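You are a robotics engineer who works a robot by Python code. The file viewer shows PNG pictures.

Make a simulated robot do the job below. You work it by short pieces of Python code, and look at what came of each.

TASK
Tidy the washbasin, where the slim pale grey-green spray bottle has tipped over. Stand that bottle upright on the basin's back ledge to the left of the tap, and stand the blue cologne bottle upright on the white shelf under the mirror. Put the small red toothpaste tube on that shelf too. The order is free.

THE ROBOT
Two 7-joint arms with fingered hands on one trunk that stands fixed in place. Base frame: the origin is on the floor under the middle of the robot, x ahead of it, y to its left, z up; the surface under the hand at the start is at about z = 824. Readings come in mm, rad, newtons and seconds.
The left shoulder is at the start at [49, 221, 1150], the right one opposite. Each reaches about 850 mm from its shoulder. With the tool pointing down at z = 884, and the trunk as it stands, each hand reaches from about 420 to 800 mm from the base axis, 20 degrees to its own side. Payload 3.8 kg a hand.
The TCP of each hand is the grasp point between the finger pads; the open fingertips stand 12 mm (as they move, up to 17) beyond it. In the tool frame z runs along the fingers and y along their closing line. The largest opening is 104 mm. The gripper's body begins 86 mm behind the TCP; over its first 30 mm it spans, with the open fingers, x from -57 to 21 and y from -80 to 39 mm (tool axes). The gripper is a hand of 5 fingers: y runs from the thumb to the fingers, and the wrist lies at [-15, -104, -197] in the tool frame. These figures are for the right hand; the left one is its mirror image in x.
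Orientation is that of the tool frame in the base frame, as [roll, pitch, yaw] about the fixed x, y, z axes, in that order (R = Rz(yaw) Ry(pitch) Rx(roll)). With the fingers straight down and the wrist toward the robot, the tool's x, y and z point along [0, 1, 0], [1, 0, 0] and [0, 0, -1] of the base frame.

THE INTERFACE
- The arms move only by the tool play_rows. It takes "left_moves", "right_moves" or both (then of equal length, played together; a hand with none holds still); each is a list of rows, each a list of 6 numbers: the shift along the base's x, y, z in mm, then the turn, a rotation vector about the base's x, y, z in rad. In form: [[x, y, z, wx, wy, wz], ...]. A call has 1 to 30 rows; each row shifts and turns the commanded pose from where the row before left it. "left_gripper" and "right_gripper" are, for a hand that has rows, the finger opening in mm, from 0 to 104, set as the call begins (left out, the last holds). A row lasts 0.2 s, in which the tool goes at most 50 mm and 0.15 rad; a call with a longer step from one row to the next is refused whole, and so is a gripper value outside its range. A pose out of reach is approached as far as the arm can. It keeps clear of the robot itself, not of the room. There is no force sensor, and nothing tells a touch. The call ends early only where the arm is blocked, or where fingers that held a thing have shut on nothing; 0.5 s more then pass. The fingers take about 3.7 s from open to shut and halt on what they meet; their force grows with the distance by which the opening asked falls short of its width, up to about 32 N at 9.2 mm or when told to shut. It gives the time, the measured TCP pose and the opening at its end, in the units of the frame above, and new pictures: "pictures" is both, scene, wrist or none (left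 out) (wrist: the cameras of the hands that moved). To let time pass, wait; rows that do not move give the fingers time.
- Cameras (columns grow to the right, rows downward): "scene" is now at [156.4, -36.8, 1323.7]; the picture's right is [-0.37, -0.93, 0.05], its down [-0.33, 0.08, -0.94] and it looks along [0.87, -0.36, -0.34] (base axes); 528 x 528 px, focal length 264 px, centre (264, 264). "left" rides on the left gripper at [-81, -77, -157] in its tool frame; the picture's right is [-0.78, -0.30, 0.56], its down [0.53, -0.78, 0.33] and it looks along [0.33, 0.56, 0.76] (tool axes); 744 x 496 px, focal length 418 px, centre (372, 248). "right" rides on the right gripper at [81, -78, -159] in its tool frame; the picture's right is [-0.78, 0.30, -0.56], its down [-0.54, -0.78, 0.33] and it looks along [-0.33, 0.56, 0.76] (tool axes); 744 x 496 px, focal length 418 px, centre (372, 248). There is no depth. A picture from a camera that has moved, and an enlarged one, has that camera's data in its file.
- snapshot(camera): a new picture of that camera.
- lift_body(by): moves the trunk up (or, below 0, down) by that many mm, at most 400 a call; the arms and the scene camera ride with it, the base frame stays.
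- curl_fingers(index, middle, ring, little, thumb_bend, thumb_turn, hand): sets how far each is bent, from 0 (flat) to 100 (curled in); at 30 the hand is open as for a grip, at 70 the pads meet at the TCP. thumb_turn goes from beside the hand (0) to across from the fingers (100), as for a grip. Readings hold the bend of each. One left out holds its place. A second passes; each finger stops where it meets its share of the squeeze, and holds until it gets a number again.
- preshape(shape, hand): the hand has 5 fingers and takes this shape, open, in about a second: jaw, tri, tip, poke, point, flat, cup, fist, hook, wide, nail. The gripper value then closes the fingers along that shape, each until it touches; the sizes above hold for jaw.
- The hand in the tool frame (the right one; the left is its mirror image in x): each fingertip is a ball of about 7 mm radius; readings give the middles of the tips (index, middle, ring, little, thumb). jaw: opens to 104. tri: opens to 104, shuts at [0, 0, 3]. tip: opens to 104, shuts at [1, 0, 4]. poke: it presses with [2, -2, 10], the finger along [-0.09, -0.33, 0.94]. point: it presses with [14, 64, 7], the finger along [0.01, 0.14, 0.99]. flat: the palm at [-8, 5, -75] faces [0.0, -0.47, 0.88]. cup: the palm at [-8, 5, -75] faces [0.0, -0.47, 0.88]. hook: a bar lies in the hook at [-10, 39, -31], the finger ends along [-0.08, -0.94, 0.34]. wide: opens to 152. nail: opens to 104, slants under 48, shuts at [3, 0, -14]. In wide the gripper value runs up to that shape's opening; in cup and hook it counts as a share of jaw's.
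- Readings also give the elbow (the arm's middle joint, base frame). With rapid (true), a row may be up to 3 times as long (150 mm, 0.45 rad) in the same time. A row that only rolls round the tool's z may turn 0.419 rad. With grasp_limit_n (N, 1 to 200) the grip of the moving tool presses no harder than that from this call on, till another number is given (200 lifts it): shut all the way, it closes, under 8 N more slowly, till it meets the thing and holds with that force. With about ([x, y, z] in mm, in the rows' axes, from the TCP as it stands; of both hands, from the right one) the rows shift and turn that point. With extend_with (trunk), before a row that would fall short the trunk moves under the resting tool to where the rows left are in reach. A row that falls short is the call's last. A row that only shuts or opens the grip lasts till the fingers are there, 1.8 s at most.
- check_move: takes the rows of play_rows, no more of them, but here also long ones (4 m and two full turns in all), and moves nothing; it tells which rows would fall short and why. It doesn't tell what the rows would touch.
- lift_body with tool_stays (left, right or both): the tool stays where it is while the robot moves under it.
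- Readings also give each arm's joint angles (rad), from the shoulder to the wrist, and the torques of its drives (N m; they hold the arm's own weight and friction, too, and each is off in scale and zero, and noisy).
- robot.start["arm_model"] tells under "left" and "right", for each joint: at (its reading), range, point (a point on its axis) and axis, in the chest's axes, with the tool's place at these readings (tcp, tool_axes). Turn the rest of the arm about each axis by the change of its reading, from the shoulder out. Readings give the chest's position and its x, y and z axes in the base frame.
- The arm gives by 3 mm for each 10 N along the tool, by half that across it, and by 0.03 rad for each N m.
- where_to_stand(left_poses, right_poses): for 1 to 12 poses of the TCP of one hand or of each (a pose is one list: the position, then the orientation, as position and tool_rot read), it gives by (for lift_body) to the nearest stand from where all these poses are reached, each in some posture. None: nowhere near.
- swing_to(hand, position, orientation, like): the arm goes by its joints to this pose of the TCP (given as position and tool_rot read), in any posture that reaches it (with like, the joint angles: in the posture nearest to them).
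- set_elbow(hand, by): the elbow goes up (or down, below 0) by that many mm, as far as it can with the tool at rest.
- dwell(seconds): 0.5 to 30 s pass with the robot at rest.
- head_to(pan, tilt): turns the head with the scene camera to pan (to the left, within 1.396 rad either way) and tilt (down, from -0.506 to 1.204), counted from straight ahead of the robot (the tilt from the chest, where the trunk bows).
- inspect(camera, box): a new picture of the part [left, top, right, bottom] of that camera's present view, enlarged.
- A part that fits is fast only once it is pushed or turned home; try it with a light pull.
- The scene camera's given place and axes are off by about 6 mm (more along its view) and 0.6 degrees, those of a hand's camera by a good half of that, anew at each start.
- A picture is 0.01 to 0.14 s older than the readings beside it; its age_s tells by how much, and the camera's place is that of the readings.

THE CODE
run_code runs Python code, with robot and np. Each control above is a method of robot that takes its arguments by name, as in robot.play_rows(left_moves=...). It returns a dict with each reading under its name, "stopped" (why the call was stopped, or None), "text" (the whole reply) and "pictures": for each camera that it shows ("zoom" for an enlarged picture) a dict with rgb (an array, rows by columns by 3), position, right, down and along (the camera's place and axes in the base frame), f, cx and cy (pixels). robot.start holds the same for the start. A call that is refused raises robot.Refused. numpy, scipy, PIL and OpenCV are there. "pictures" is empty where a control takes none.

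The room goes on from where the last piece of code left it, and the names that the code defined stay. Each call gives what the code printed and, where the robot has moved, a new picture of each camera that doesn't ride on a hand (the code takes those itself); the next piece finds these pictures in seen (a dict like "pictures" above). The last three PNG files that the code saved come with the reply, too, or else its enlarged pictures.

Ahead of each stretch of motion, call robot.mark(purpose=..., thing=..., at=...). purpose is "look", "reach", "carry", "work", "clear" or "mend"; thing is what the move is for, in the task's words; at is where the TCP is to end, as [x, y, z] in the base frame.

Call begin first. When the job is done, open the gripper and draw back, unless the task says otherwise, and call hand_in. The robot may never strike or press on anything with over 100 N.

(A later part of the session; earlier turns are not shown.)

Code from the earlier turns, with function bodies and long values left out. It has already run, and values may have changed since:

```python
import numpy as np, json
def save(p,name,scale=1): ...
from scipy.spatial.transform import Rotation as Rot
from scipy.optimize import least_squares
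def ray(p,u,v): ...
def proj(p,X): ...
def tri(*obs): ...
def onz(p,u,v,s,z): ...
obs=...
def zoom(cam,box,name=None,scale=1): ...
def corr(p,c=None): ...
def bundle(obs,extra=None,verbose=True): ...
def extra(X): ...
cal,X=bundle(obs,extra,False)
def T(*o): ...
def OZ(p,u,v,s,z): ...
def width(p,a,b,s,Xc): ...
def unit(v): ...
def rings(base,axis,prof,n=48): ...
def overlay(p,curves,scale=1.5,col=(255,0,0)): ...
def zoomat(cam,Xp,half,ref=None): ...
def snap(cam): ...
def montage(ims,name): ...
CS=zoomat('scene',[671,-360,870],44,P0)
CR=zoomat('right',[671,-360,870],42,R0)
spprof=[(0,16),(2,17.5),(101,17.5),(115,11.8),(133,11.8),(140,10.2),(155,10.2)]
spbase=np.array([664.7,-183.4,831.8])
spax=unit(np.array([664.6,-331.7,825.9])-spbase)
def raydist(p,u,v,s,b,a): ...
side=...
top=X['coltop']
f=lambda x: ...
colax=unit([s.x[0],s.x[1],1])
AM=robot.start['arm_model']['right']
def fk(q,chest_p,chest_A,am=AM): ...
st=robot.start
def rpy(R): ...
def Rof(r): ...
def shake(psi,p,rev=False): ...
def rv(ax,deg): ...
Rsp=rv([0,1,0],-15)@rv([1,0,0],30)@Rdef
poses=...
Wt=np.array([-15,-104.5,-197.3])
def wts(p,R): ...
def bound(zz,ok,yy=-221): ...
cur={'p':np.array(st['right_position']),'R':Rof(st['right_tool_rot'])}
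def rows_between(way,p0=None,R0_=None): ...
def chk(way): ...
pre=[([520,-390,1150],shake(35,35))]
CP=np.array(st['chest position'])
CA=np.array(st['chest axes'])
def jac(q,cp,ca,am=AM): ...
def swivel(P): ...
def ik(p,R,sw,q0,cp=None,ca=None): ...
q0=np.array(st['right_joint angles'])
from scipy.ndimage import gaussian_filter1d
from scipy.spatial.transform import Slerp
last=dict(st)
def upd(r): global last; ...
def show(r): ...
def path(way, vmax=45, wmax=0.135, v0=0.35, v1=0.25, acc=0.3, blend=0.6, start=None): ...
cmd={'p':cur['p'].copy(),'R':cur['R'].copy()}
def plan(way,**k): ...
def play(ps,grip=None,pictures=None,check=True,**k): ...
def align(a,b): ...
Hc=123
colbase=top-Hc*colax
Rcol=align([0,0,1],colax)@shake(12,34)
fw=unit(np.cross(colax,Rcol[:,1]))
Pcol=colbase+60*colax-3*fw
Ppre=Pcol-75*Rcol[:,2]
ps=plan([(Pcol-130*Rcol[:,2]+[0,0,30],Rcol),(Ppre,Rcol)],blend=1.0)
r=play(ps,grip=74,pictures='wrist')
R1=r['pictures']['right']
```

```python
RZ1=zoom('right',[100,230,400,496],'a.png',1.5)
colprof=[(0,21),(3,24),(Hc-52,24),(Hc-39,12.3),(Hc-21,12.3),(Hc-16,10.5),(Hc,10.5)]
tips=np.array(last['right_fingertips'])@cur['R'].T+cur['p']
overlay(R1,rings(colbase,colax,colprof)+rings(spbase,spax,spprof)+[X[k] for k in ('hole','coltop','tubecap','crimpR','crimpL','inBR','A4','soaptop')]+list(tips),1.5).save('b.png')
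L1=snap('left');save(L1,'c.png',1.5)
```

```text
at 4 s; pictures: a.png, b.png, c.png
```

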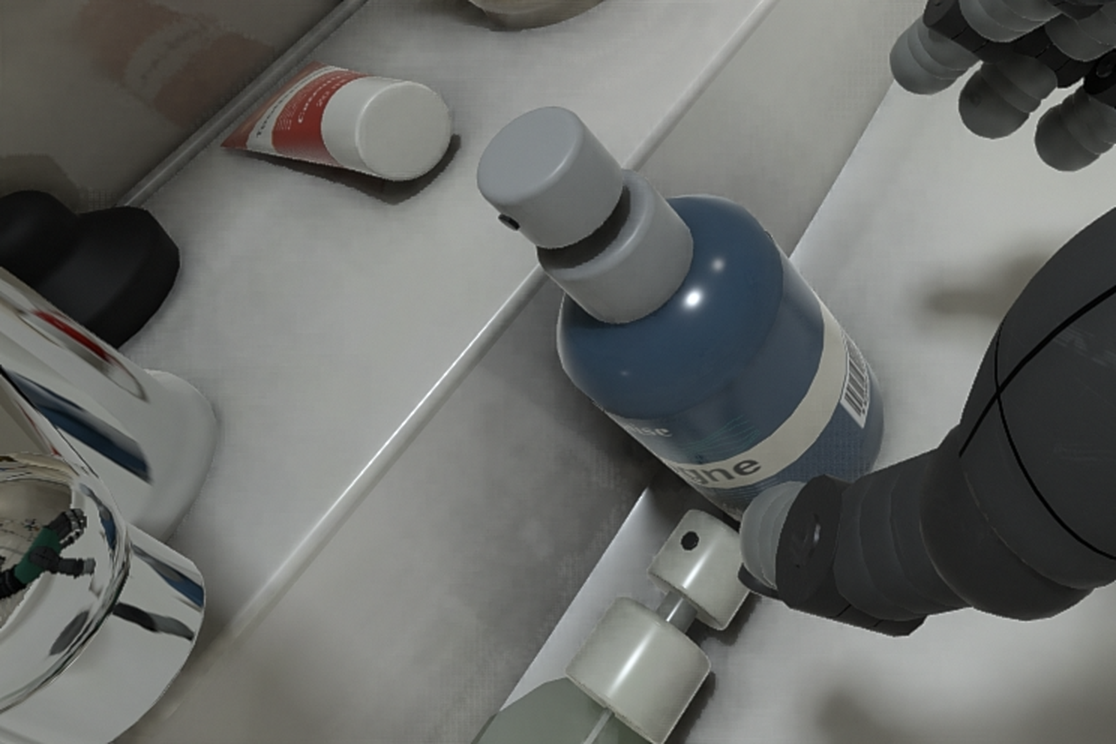

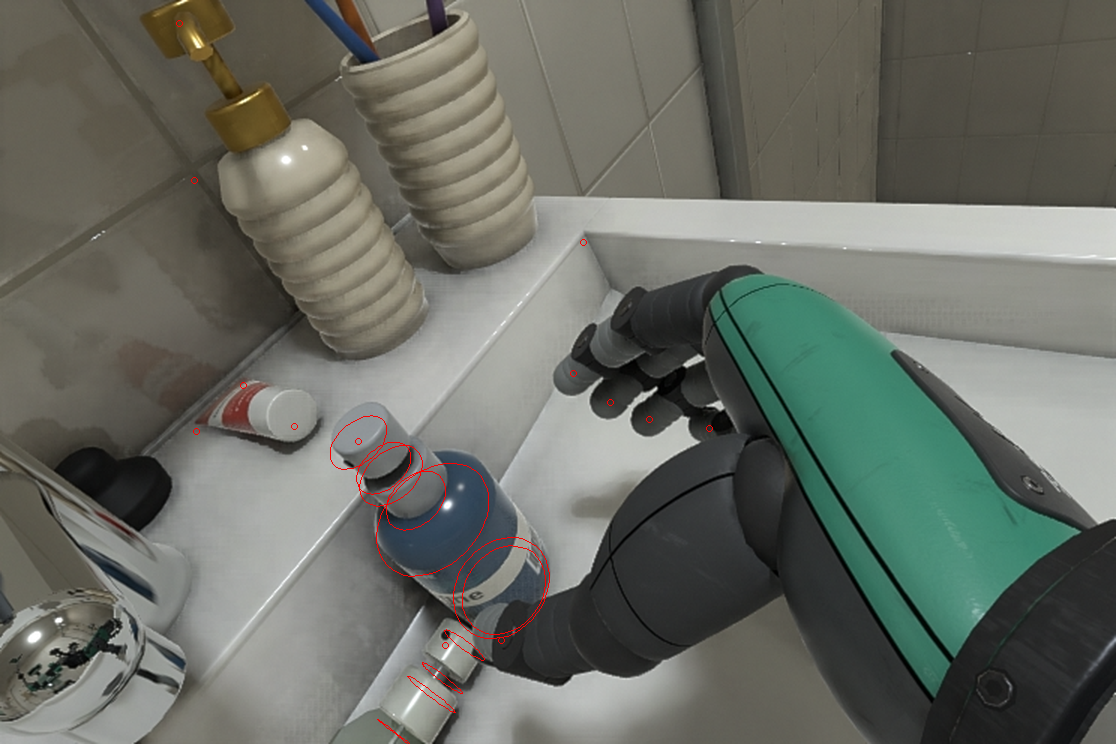

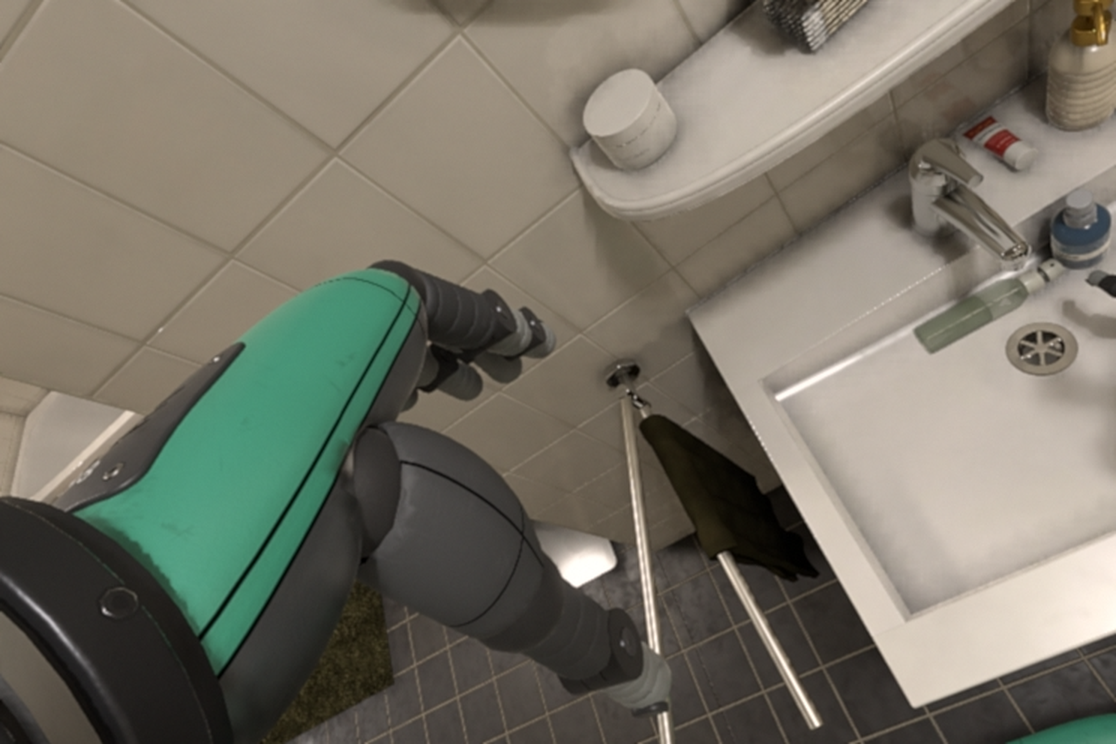

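```python
obs['hole'].append((RZ1,690,541,1.5));obs['coltop'].append((RZ1,529,158,1.5));obs['tubecap'].append((RZ1,406,132,1.5));obs['crimpL'].append((RZ1,221,145,1.5))
obs['inBR'].append((R1,583,231,1.5));obs['A4'].append((R1,193,169,1.5))
known={}
for i,(u,v) in enumerate([(921,63),(993,105),(1068,138)]):
    obs['tip1_%d'%i]=[(RZ1,u,v,1.5)];known['tip1_%d'%i]=tips[i]
def bundle(obs,extra=None,verbose=True):
    keys=list(obs);X0=np.concatenate([known[k] if k in known else tri(*obs[k])[0] for k in keys])
    sig={'scene':[3.5,3.5,6,.006,.006,.006],'left':[2,2,3.5,.0035,.0035,.0035],'right':[2,2,3.5,.0035,.0035,.0035]}
    def f(x,det=False):
        c={n:x[6*i:6*i+6]*sig[n] for i,n in enumerate(sig)}
        res=[x[:18]];X=dict(zip(keys,x[18:].reshape(-1,3)));cache={};D={}
        for k in keys:
            for p,u,v,s in obs[k]:
                if id(p) not in cache: cache[id(p)]=corr(p,c)
                q=cache[id(p)]
                e=(proj(q,X[k])-np.array([u,v])/s)
                sg=np.hypot(1.5/s,q['f']*0.001)
                res.append(e/sg);D.setdefault(k,[]).append(np.round(e*s,1).tolist())
            if k in known: res.append((X[k]-known[k])/0.8)
        if extra: res.append(np.array(extra(X)))
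        if det: return c,X,D
        return np.concatenate(res)
    s=least_squares(f,np.r_[np.zeros(18),X0],loss='soft_l1',f_scale=2.0)
    c,X,D=f(s.x,True)
    if verbose:
        for n in c: print(n,c[n][:3],np.degrees(c[n][3:]))
        for k in keys: print(k,X[k].round(1),D[k])
    return c,X
cal,X=bundle(obs,extra)
side+=[(RZ1,800,275,1.5),(RZ1,862,357,1.5),(RZ1,615,423,1.5),(RZ1,700,495,1.5)]
top=X['coltop']
s=least_squares(lambda x:[raydist(*o,top,unit([x[0],x[1],1]))-x[2] for o in side],[0,0.07,24]);print(s.x,s.fun)
colax=unit([s.x[0],s.x[1],1]);colbase=top-Hc*colax;print(colbase)
cv=rings(colbase,colax,colprof)
montage([overlay(CS,cv,2).crop((380,230,760,850)),overlay(CR,cv,1.5).crop((350,150,780,650)),overlay(RZ1,cv,1.5).crop((450,80,920,600))],'a.png')
```

```text
scene [4.223 0.813 6.506] [ 0.074  0.449 -0.095]
left [ 0.817 -0.55  -5.544] [0.378 0.261 0.179]
right [-0.938 -2.258 -2.469] [ 0.061 -0.028 -0.227]
drain [ 596.  -276.5  818.2] [[0.1, 0.0], [-0.1, -0.5], [0.2, 0.2]]
hole [ 662.4 -334.8  842.6] [[-0.1, 0.4], [1.0, 0.4], [0.2, -0.1], [-0.2, 0.2]]
coltop [ 667.9 -360.7  939. ] [[0.5, 2.9], [2.7, -1.7], [0.9, 1.8], [-0.5, -0.3]]
lever [ 686.8 -276.7 1044.5] [[0.1, -0.3], [-0.1, 0.5], [-0.6, -0.1]]
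tubecap [ 756.5 -372.9  903.3] [[0.0, -0.2], [0.4, 0.6], [0.1, -0.4], [-0.1, 0.4]]
crimpR [ 836.8 -388.9  892.2] [[-0.2, -0.6], [-0.5, 0.5]]
crimpL [ 838.2 -355.6  890.4] [[-0.2, 0.1], [-0.6, -0.3], [0.2, -0.3]]
inBR [ 703.3 -544.1  888.3] [[0.3, -1.2], [0.5, -0.9], [0.8, 0.9]]
inBL [704.   -8.7 888. ] [[0.9, 0.7], [0.2, 0.6], [-1.0, -1.4]]
inFL [402.1  -8.8 888.1] [[-0.6, 0.1], [0.5, 0.2]]
inFR [ 402.3 -546.   888.2] [[0.3, 0.2], [-0.4, 0.3]]
A0 [851.7 145.9 986.1] [[0.3, -0.2], [-0.4, 0.6]]
A1 [851.9  -0.8 986. ] [[0.5, -1.9], [-1.0, 1.3], [-1.3, -0.8]]
A2 [ 851.9 -147.6  986.1] [[0.5, -1.7], [-1.5, 0.7], [-0.6, -0.8]]
A3 [ 851.  -295.3  986.6] [[-0.2, -1.0], [0.1, 0.4], [-0.7, 2.2]]
A4 [ 852.6 -443.2  986.1] [[0.3, 1.1], [-0.5, -0.8], [-0.2, 0.3]]
Z0 [851.7 145.9 785.4] [[-0.5, -2.4], [1.9, 1.4], [0.2, -0.1]]
difTop [ 715.2 -411.5 1298.3] [[-0.4, -1.9], [2.4, 1.0]]
difBot [ 714.9 -411.8 1232. ] [[0.2, 0.8], [-1.0, -0.4]]
difTopL [ 781.  -397.8 1297.8] [[0.2, 0.6], [-0.8, -0.4]]
difTopR [ 728.6 -477.9 1298.2] [[0.1, 0.6], [-0.7, -0.3]]
difBotR [ 730.3 -479.6 1230.8] [[0.1, 0.4], [-0.4, -0.2]]
stickR [ 716.8 -487.1 1404. ] [[-0.1, -0.5], [0.6, 0.3]]
cream [ 793.8  -65.2 1281.2] [[-0.4, 0.2], [0.5, 0.0]]
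soaptop [ 781.6 -447.4 1051.5] [[-0.1, -0.2], [0.2, 0.1]]
tip1_0 [ 623.7 -415.3  920. ] [[0.5, -1.3]]
tip1_1 [ 614.  -419.3  906.3] [[-0.0, 0.4]]
tip1_2 [ 602.3 -423.7  895.7] [[-0.4, -0.1]]
[-0.014  0.089 24.228] [-0.207  0.169 -0.163 -0.163  0.447 -1.258 -0.08  -0.764  0.092  0.338  0.229  0.603  0.292 -0.049  0.102  0.411]
[ 669.627 -371.613  816.481]
at 4 s; pictures: a.png
```

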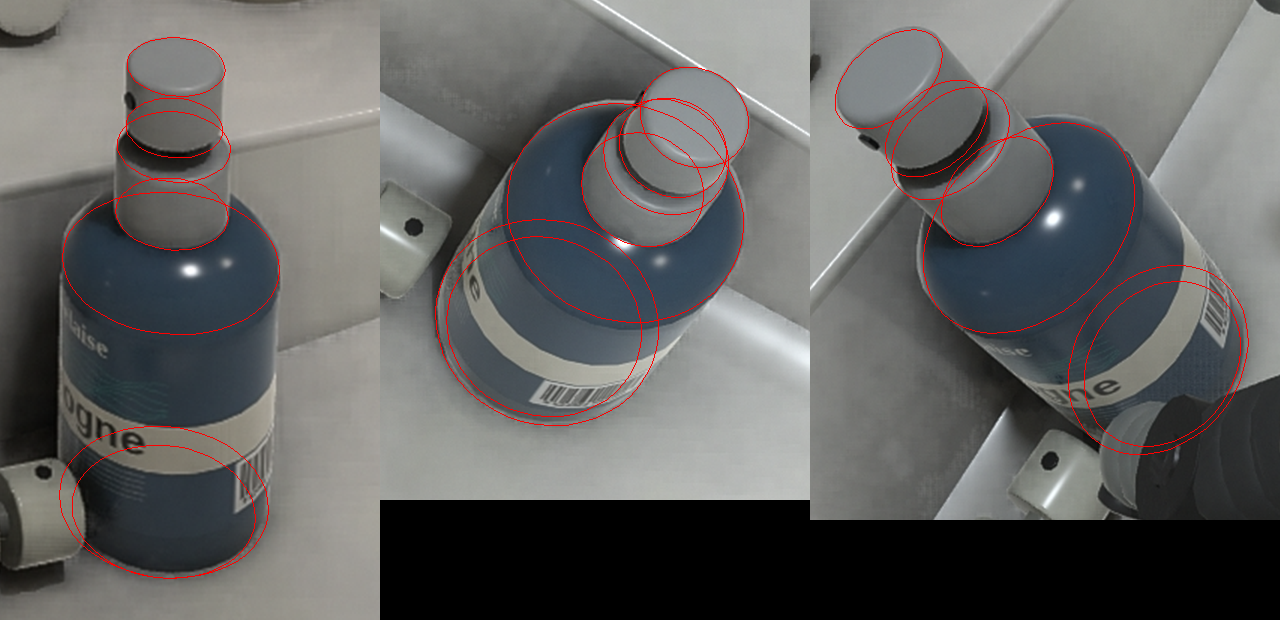

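```python
Hc=121;colbase=top-Hc*colax
colprof=[(0,21),(3,24),(Hc-52,24),(Hc-39,12.3),(Hc-21,12.3),(Hc-16,10.5),(Hc,10.5)]
Pcol=colbase+57*colax+1*fw;print(Pcol)
robot.mark(purpose='reach',thing='blue cologne bottle',at=Pcol.round(1).tolist())
r=play(plan([(Pcol,Rcol)],vmax=25))
r=play([(Pcol,Rcol)],grip=38,grasp_limit_n=22,pictures='wrist')
save(r['pictures']['right'],'a.png',1.5)
S2=zoom('scene',[250,300,350,400],'b.png',1.5)
```

```text
[ 669.785 -366.173  875.242]
6 rows; err [ 0.815 -0.527 -1.442] [-0.003 -0.    -0.001]
stopped None t 5.4
  right_position [670.6, -366.7, 873.8]
  right_tool_rot [2.972, -0.97, 0.349]
  right_gripper_width 75.6
  right_bend [42.0, 42.0, 41.0, 41.0, 40.0, 99.0]
  right_fingertips [[6.5, 45.1, 3.7], [-11.1, 44.0, 3.8], [-26.4, 45.2, -0.3], [-42.4, 46.2, -14.4], [-0.5, -44.1, 2.8]]
  right_joint angles [1.377, 1.004, -1.677, 1.609, 0.068, -1.115, 2.918]
  right_joint torques [14.86, 1.88, 8.37, 0.75, -1.06, -0.26, -0.01]
  right_elbow [220.9, -452.0, 1086.4]
  chest position [9.6, -1.8, 1155.2]
1 rows; err [ 0.915 -0.627 -1.642] [-0.007 -0.001  0.   ]
stopped None t 7.0
  right_position [670.7, -366.8, 873.6]
  right_tool_rot [2.965, -0.97, 0.356]
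  right_gripper_width 38.2
  right_bend [57.0, 55.0, 57.0, 61.0, 55.0, 100.0]
  right_fingertips [[6.8, 23.9, 3.7], [-11.0, 25.7, 4.0], [-27.8, 24.0, -0.2], [-42.1, 21.3, -11.7], [0.6, -30.9, 2.9]]
  right_joint angles [1.377, 1.002, -1.677, 1.606, 0.065, -1.115, 2.918]
  right_joint torques [13.96, 1.95, 7.89, 1.18, -0.95, -0.18, 0.02]
  right_elbow [219.7, -449.7, 1086.1]
  chest position [9.4, -1.6, 1155.2]
at 7 s; pictures: scene, a.png, b.png
```

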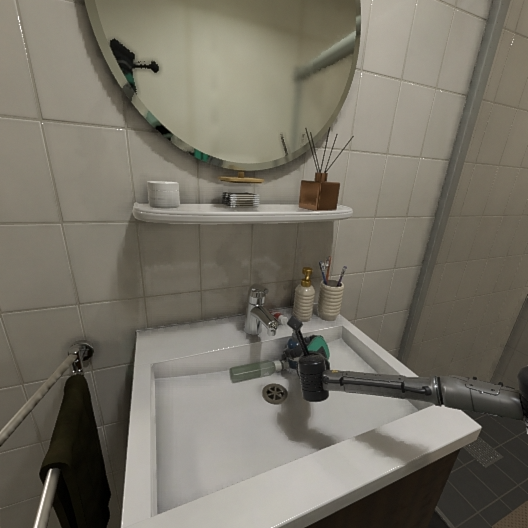

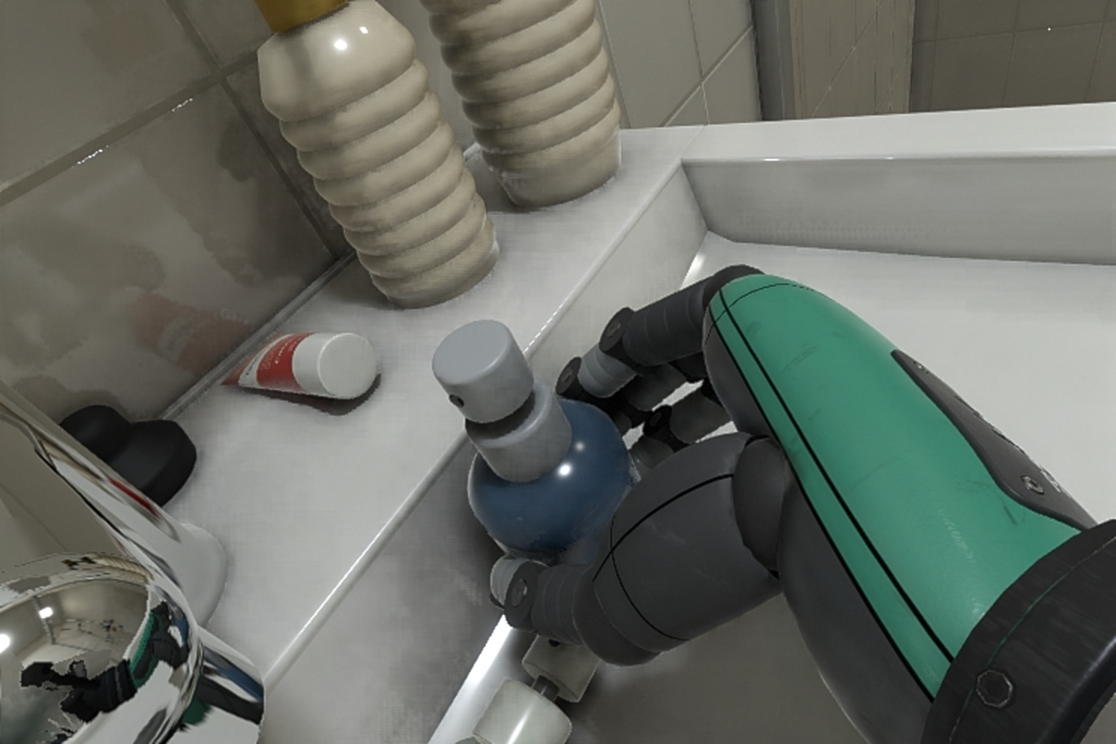

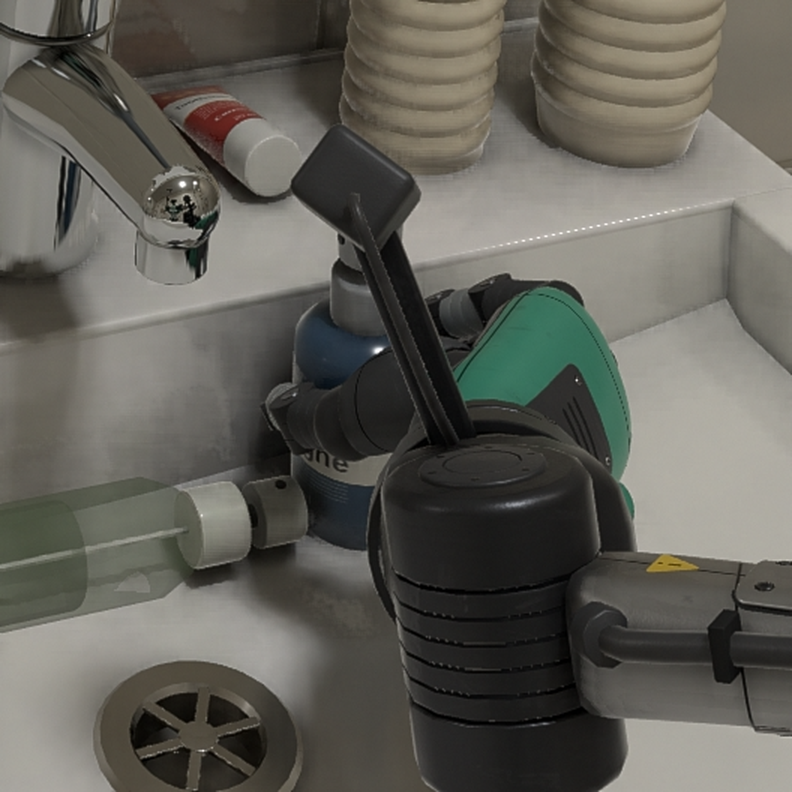

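```python
RZ2=zoom('right',[240,190,500,460]);LZ2=zoomat('left',[668,-360,880],42)
def tipsW(): return np.array(last['right_fingertips'])@cur['R'].T+cur['p']
cv=rings(colbase,colax,colprof)+list(tipsW())
overlay(RZ2,cv,1.5).save('a.png');overlay(LZ2,cv,1.5).save('b.png');overlay(S2,cv,2).save('c.png')
for t in tipsW():
    d=t-colbase;h=d@colax;print(h,np.linalg.norm(d-h*colax),d@fw)
r=robot.snapshot(camera='right');print(r['text'])
```

```text
59.13400476569133 25.99084434704659 8.918162713296292
44.18128258087511 26.482422385898932 -0.786190454420881
32.524571553672864 28.46170233512114 -13.663396562931243
26.990201210241647 38.41776511706765 -31.19493273192968
53.88926429368026 30.569469274074166 4.765772725457251
taken
at 7 s; pictures: a.png, b.png, c.png
```

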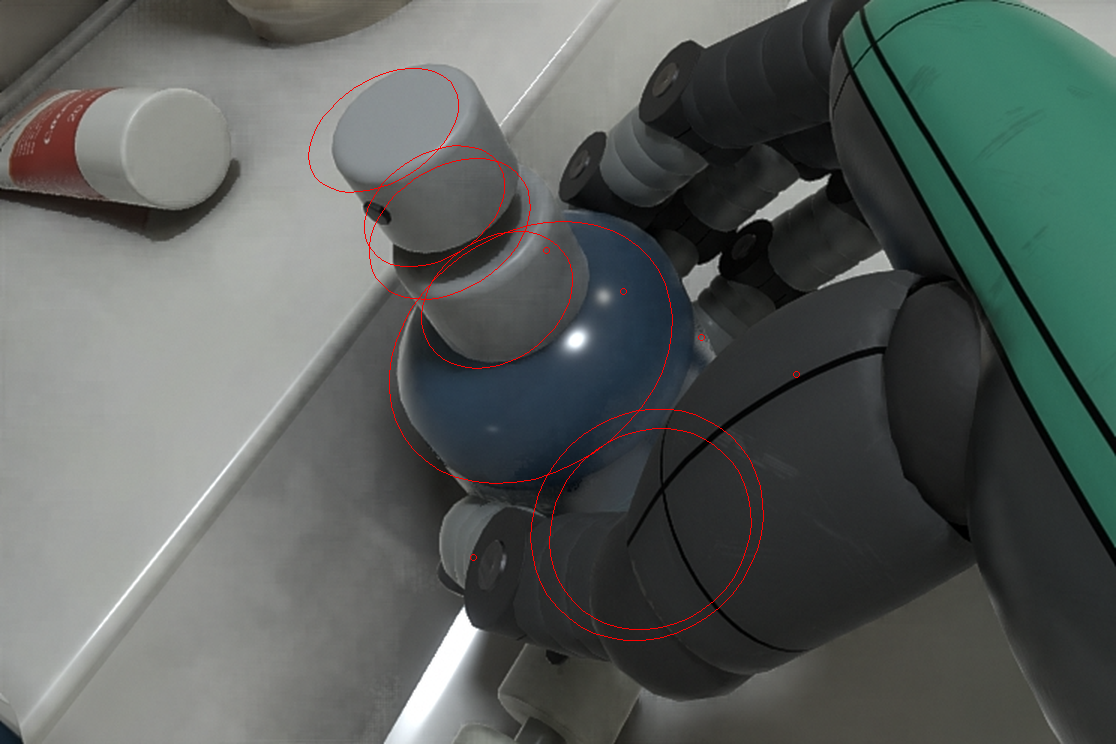

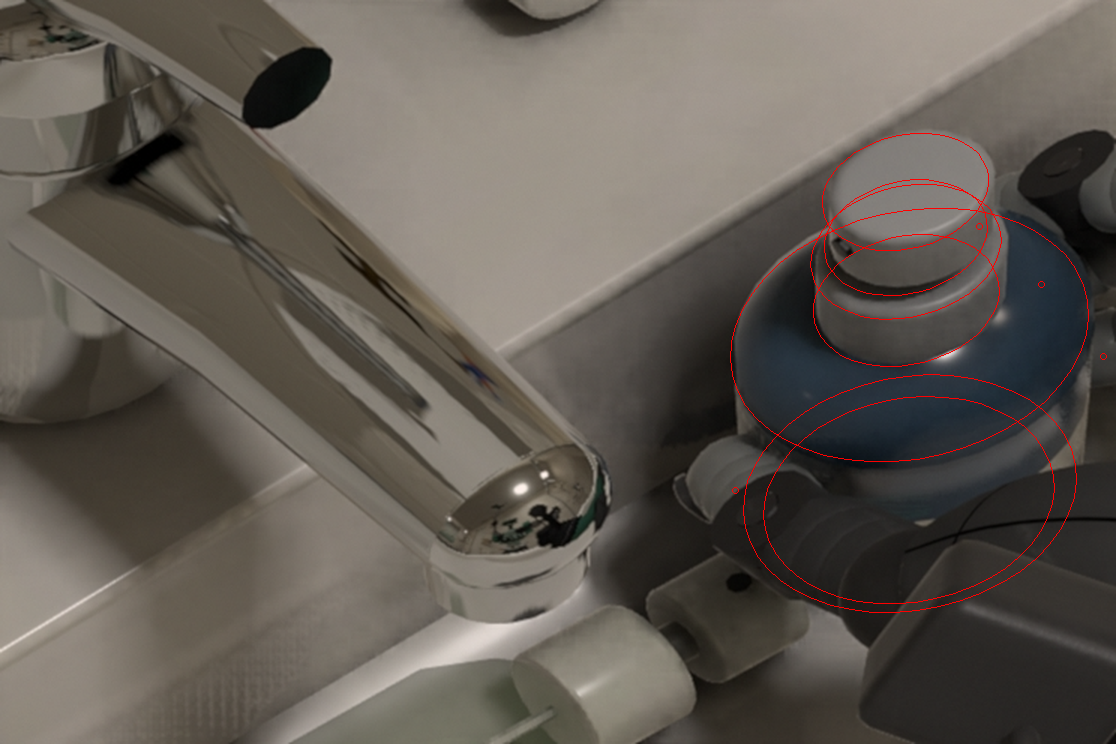

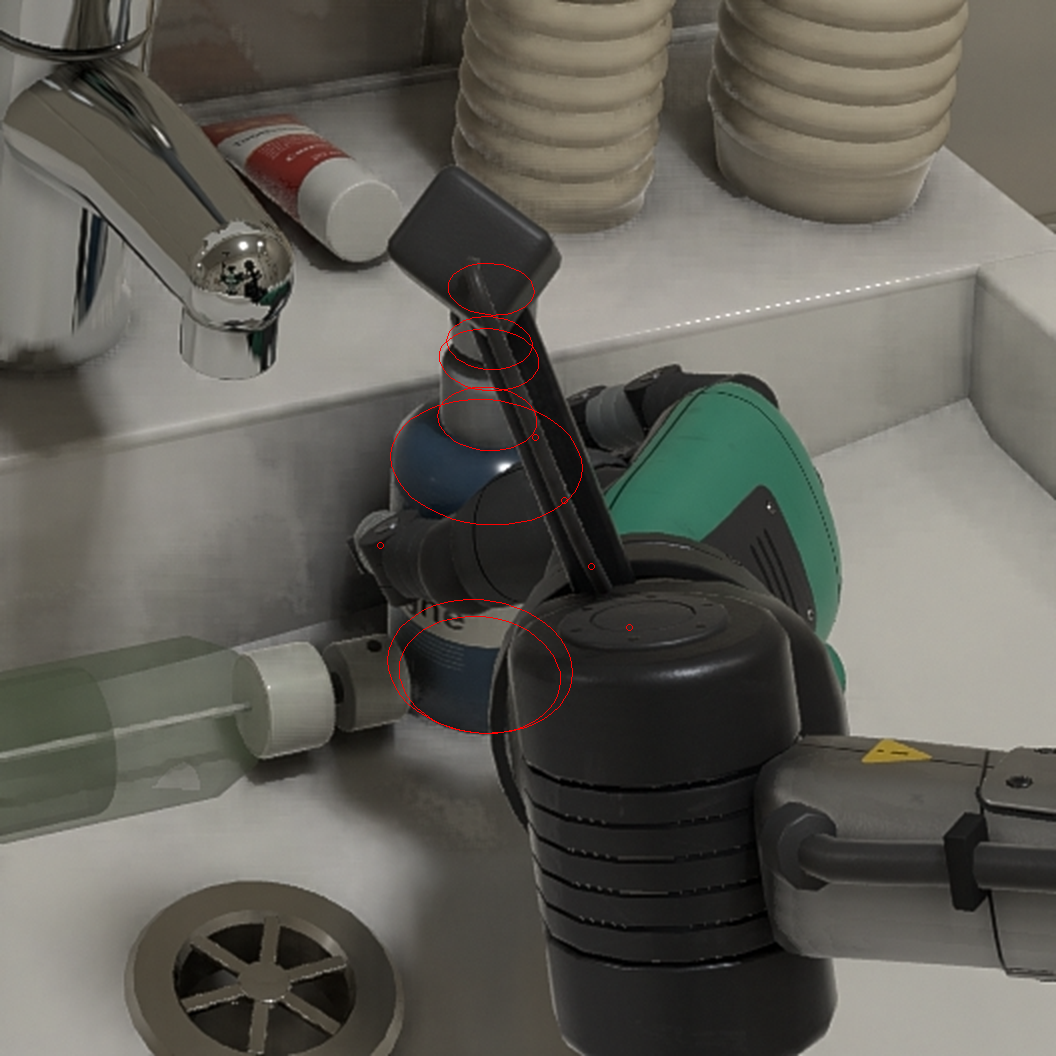

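```python
robot.mark(purpose='carry',thing='blue cologne bottle',at=[745,-340,1287])
Rup=shake(12,34)
r=play(plan([(Pcol+[-4,-1,25],Rcol),(Pcol+[-35,-8,85],Rup)],vmax=25,v1=0.4),pictures='wrist')
save(r['pictures']['right'],'a.png',1.5)
RZ3=zoom('right',[240,190,500,460],'b.png',1.5)
S3=zoomat('scene',cur['p'],50);save(S3,'c.png',2)
```

```text
6 rows; err [ 1.415 -0.527  0.058] [-0.    -0.004 -0.002]
stopped None t 8.7
  right_position [636.2, -374.7, 960.3]
  right_tool_rot [3.14, -0.981, 0.209]
  right_gripper_width 38.8
  right_bend [57.0, 55.0, 58.0, 62.0, 55.0, 100.0]
  right_fingertips [[4.8, 23.6, 4.6], [-11.0, 25.7, 4.0], [-27.4, 23.9, -0.1], [-42.1, 21.3, -11.7], [0.7, -30.6, 3.0]]
  right_joint angles [1.41, 1.215, -1.491, 1.876, 0.274, -1.171, 2.738]
  right_joint torques [13.42, 2.2, 10.02, 1.01, -1.33, 0.1, -0.02]
  right_elbow [172.4, -485.4, 1114.1]
  chest position [9.4, -1.7, 1155.7]
at 9 s; pictures: scene, a.png, b.png, c.png
```

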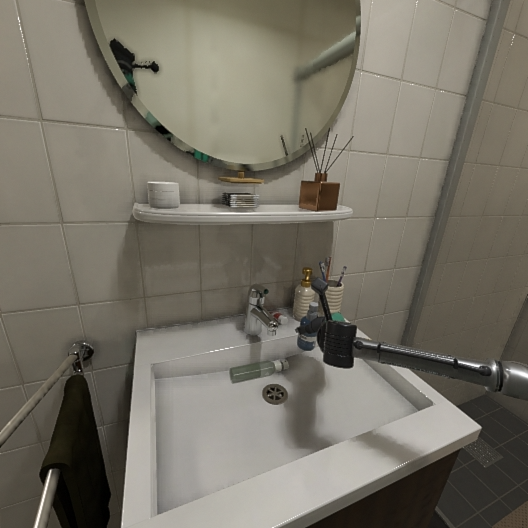

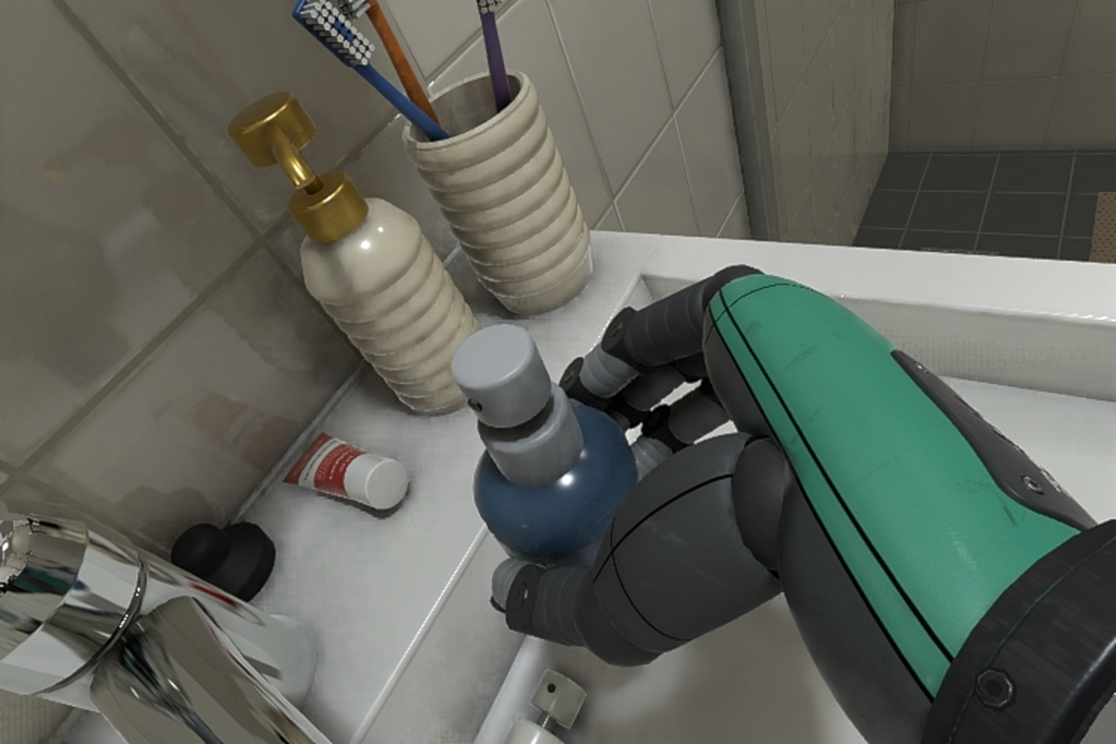

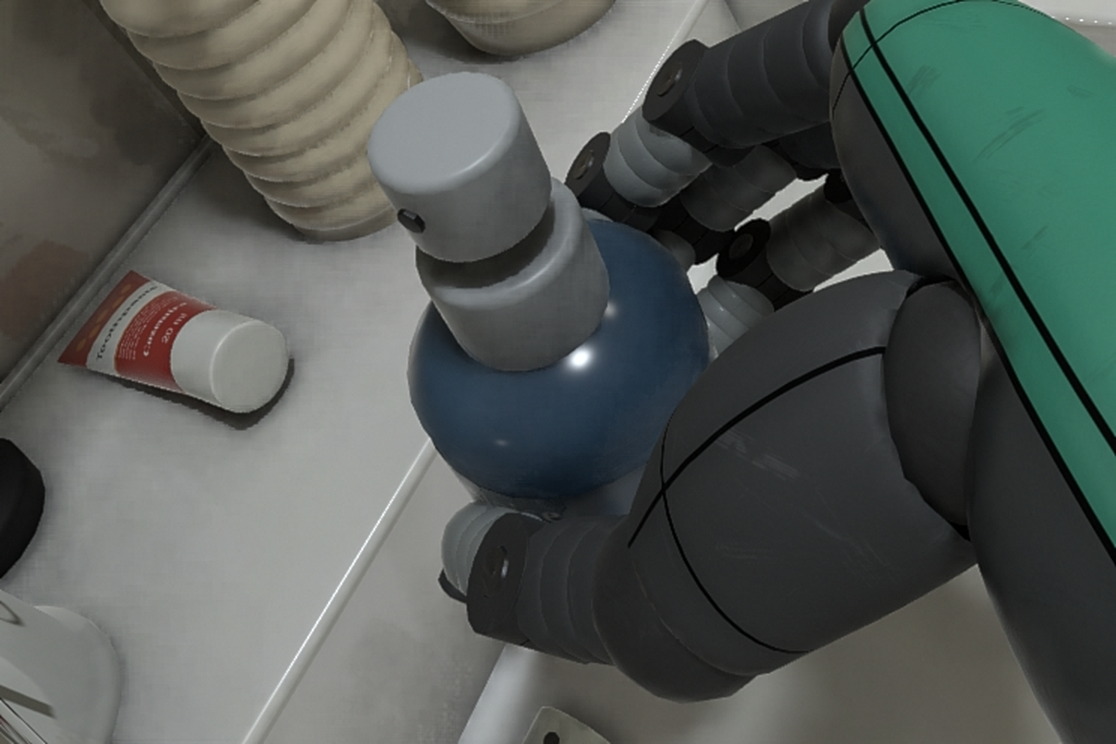

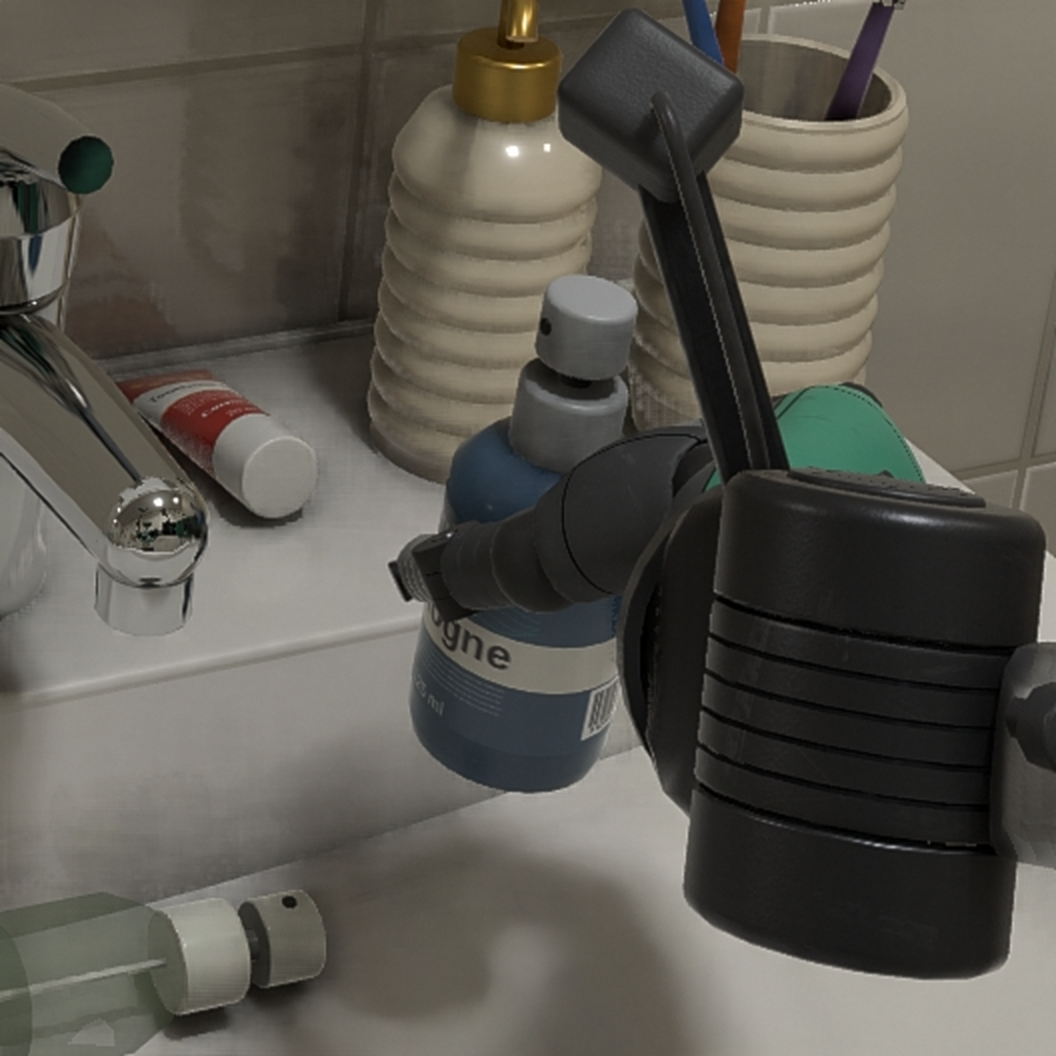

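```python
def sdf_prof(h,r,poly):
    # signed distance to a convex profile (h,r) list, closed by the axis
    P=np.array([(poly[0][0],-50)]+list(poly)+[(poly[-1][0],-50)],float);Q=np.stack([h,r],-1)
    dmin=np.full(len(Q),1e9);ins=np.full(len(Q),-1e9)
    for a,b in zip(P,P[1:]):
        e=b-a;t=np.clip((Q-a)@e/(e@e),0,1);dmin=np.minimum(dmin,np.linalg.norm(Q-a-t[:,None]*e,axis=1))
        n=np.array([-e[1],e[0]])/np.linalg.norm(e);ins=np.maximum(ins,(Q-a)@n)
    return np.where(ins>0,dmin,ins)
def sil(o,d,b,a,poly):
    c=b+a*(poly[0][0]+poly[-1][0])/2;t=(c-o)@d+np.arange(-80,80,0.25);Q=o+t[:,None]*d-b;h=Q@a
    return sdf_prof(h,np.linalg.norm(Q-h[:,None]*a,axis=1),poly).min()
def fitrev(pts,ctr,b0,a0,parts):
    rays=[(ray(corr(p),u/s,v/s),k) for p,s,k,l in pts for u,v in l]
    cr=[(ray(corr(p),u/s,v/s),h) for p,s,h,u,v in ctr]
    a0=unit(a0);e1=unit(np.cross(a0,[1,0.1,0.1]));e2=np.cross(a0,e1)
    def un(x): return np.array(b0)+x[:3],unit(a0+(x[3]*e1+x[4]*e2)/100)
    def f(x):
        b,a=un(x);r=[sil(o,d,b,a,parts[k]) for (o,d),k in rays]
        for (o,d),h in cr: r+=list(np.cross(b+a*h-o,d))
        return np.r_[r,x*0.003]
    s=least_squares(f,np.zeros(5)+0.01,diff_step=None,x_scale=1.0,jac='3-point',loss='soft_l1')
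    b,a=un(s.x);print('base',b,'axis',a,'res',s.fun[:-5].round(1));return b,a
colparts={'body':[(0,21),(1,22.8),(3,23.8),(66,23.8),(72,22.8),(77,20),(81,15.5),(83,11)],'collar':[(82,12.3),(98,12.3),(100,10.5)],'cap':[(105,10.5),(120,10.5),(121,9.5)]}
allp=lambda parts:[x for v in parts.values() for x in v]
b,a=fitrev([(S3,2,'body',[(443,520),(411,695),(607,745),(520,792),(450,767),(580,779)]),(S3,2,'cap',[(539,320),(634,340)]),(S3,2,'collar',[(514,410),(626,415)]),
 (RZ3,1.5,'body',[(407,380),(708,330),(640,229)]),(RZ3,1.5,'cap',[(368,152),(470,71),(540,150),(392,208)]),(RZ3,1.5,'collar',[(598,245),(440,315)])],[(S3,2,121,591,297),(RZ3,1.5,121,443,133)],cur['p']-[0,0,57],[0,0,1],colparts)
def inhand(b,a): return cur['R'].T@(b-cur['p']),cur['R'].T@a
bt,at=inhand(b,a);print(bt,at)
cv=rings(b,a,allp(colparts));LZ3=zoomat('left',cur['p'],50)
montage([overlay(S3,cv,2).crop((380,230,760,850)),overlay(RZ3,cv,1.5).crop((350,50,780,650)),overlay(LZ3,cv,1.5).crop((700,50,1116,700))],'a.png')
```

```text
base [ 635.37  -374.029  904.818] axis [-0.049 -0.036  0.998] res [ 0.1 -0.  -0.   0.4  0.3 -0.2  0.5  0.1  0.3 -0.   1.2  0.4  1.4  0.   1.1  0.2 -0.2  0.6  0.2  0.7  0.4  0.6  0.   0.3 -0.1]
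[-46.483  -0.877  30.298] [ 0.799  0.026 -0.601]
at 9 s; pictures: a.png
```

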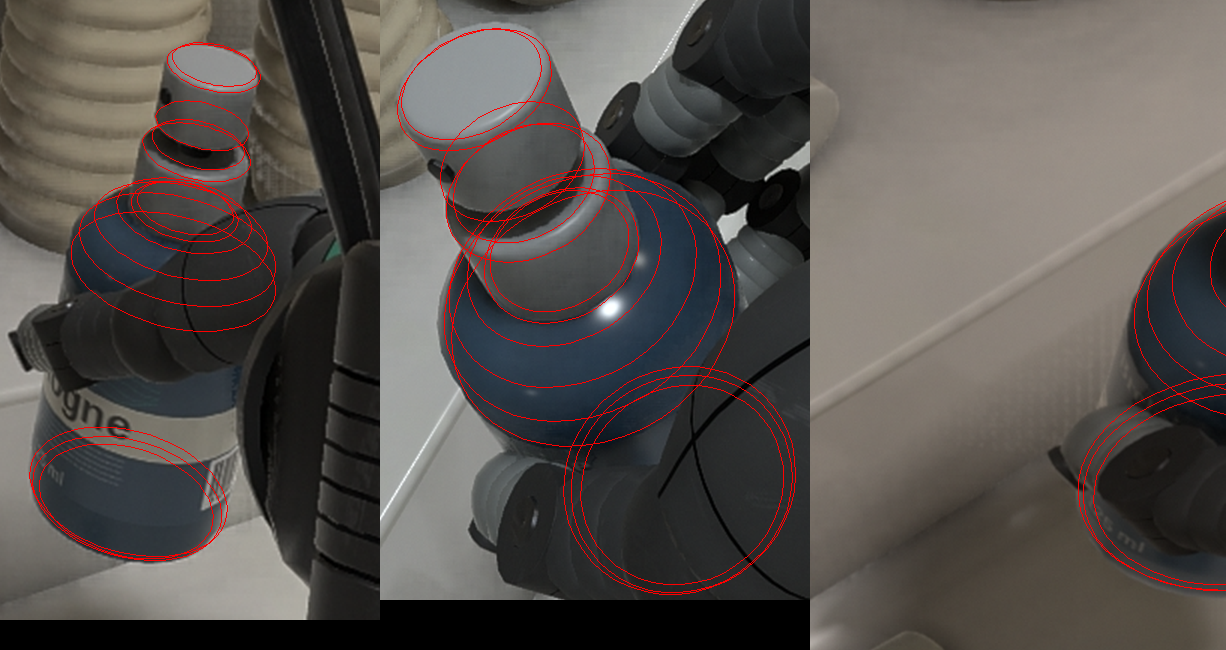

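```python
Rput=align(Rup@at,[0,0,1])@Rup
ZS=1231.
Pput=np.array([738,-334,ZS])-Rput@bt;print(Pput)
fw=np.array([0.978,0.208,0])
Pp=Pput-85*fw+[0,0,30]
ps=plan([([612,-372,1120],Rput),([620,-360,1295],Rput),(Pp,Rput)],vmax=42,blend=0.8);print(np.array([p for p,_ in ps]).round(0))
robot.mark(purpose='carry',thing='blue cologne bottle',at=Pput.round(1).tolist())
r=play(ps,pictures='wrist')
R4=r['pictures']['right'];save(R4,'a.png',1.5)
RZ4=zoom('right',[240,190,500,460],'b.png',1.5)
S4=zoom('scene',[205,115,365,275],'c.png',2)
```

```text
[ 741.544 -332.664 1286.363]
[[ 633. -374.  974.]
 [ 629. -374. 1000.]
 [ 624. -373. 1037.]
 [ 618. -373. 1076.]
 [ 615. -371. 1116.]
 [ 614. -369. 1155.]
 [ 615. -367. 1195.]
 [ 618. -364. 1235.]
 [ 624. -361. 1272.]
 [ 637. -356. 1297.]
 [ 651. -352. 1311.]
 [ 658. -350. 1316.]]
12 rows; err [-1.314 -1.256 -1.563] [ 0.003 -0.004 -0.006]
stopped None t 11.8
  right_position [657.1, -351.6, 1314.8]
  right_tool_rot [3.101, -0.93, 0.237]
  right_gripper_width 36.3
  right_bend [56.0, 55.0, 56.0, 56.0, 57.0, 100.0]
  right_fingertips [[6.3, 26.8, 3.4], [-10.7, 26.3, 3.5], [-27.5, 26.0, 0.4], [-42.2, 27.3, -11.5], [0.2, -26.1, 4.3]]
  right_joint angles [2.039, 0.859, -1.229, 1.445, 0.75, -1.597, 2.018]
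  right_joint torques [15.48, -2.42, 7.29, 0.21, -1.01, 0.67, -0.06]
  right_elbow [247.2, -423.6, 1230.1]
  chest position [9.2, -1.7, 1155.4]
at 13 s; pictures: scene, a.png, b.png, c.png
```

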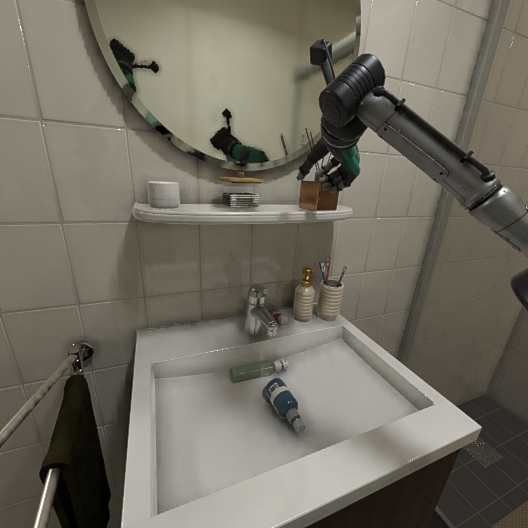

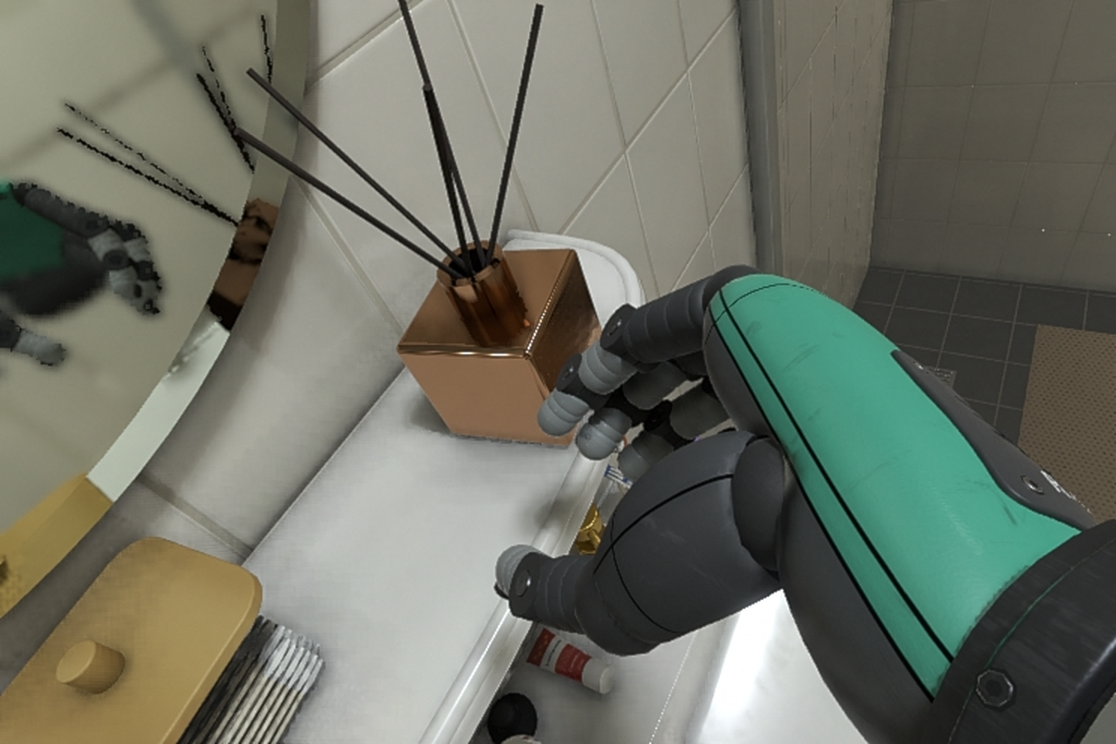

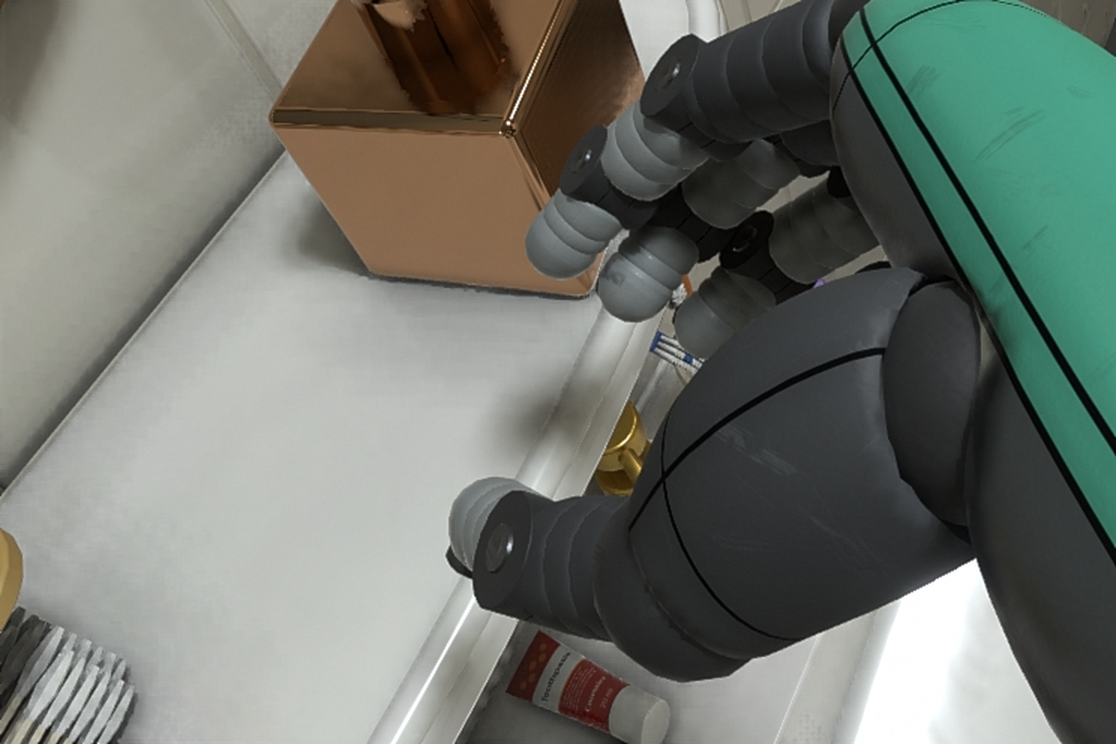

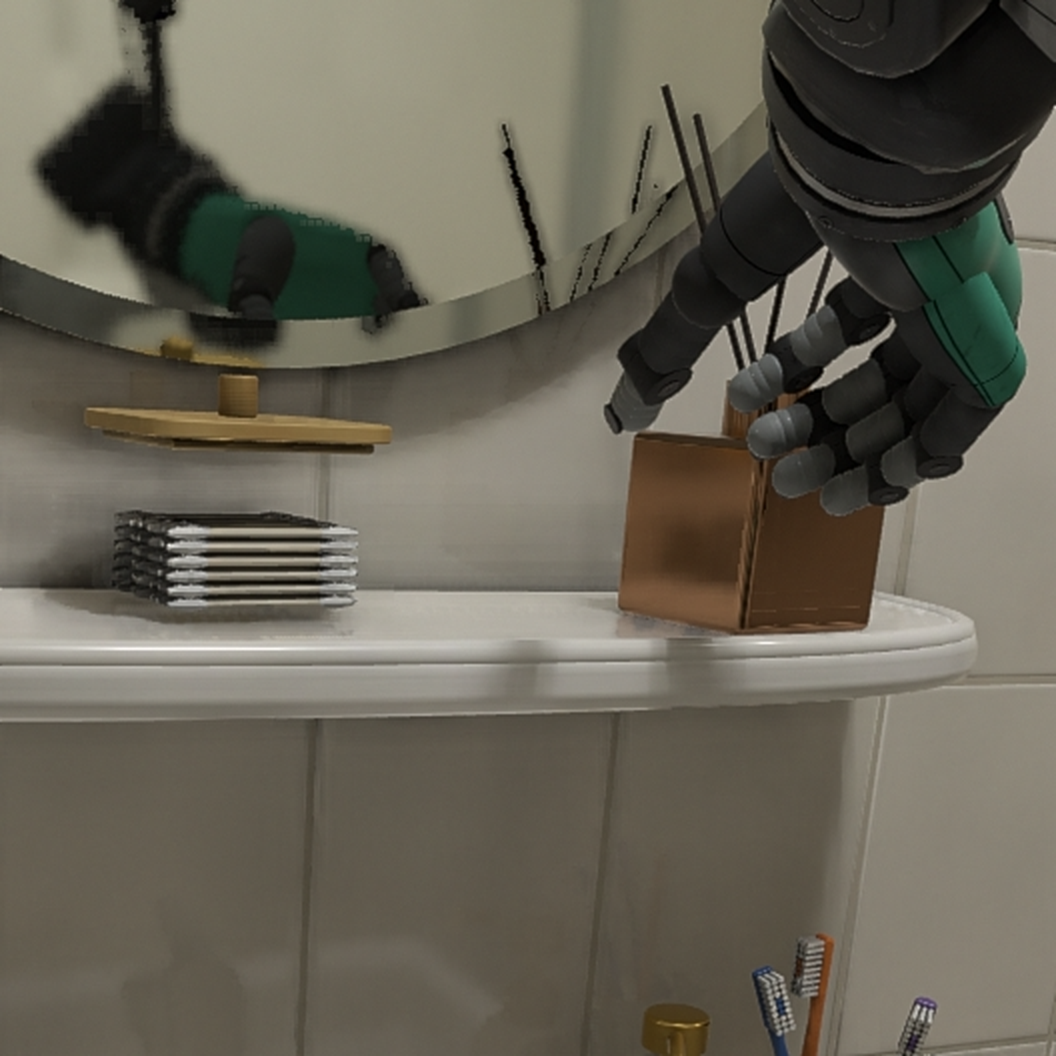

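```python
S5=zoom('scene',[220,335,330,445],'a.png',2)
L5=zoom('left',[574,150,744,290],'b.png',1.5)
S5b=zoom('scene',[210,260,360,410],'c.png',2)
```

```text
at 13 s; pictures: a.png, b.png, c.png
```

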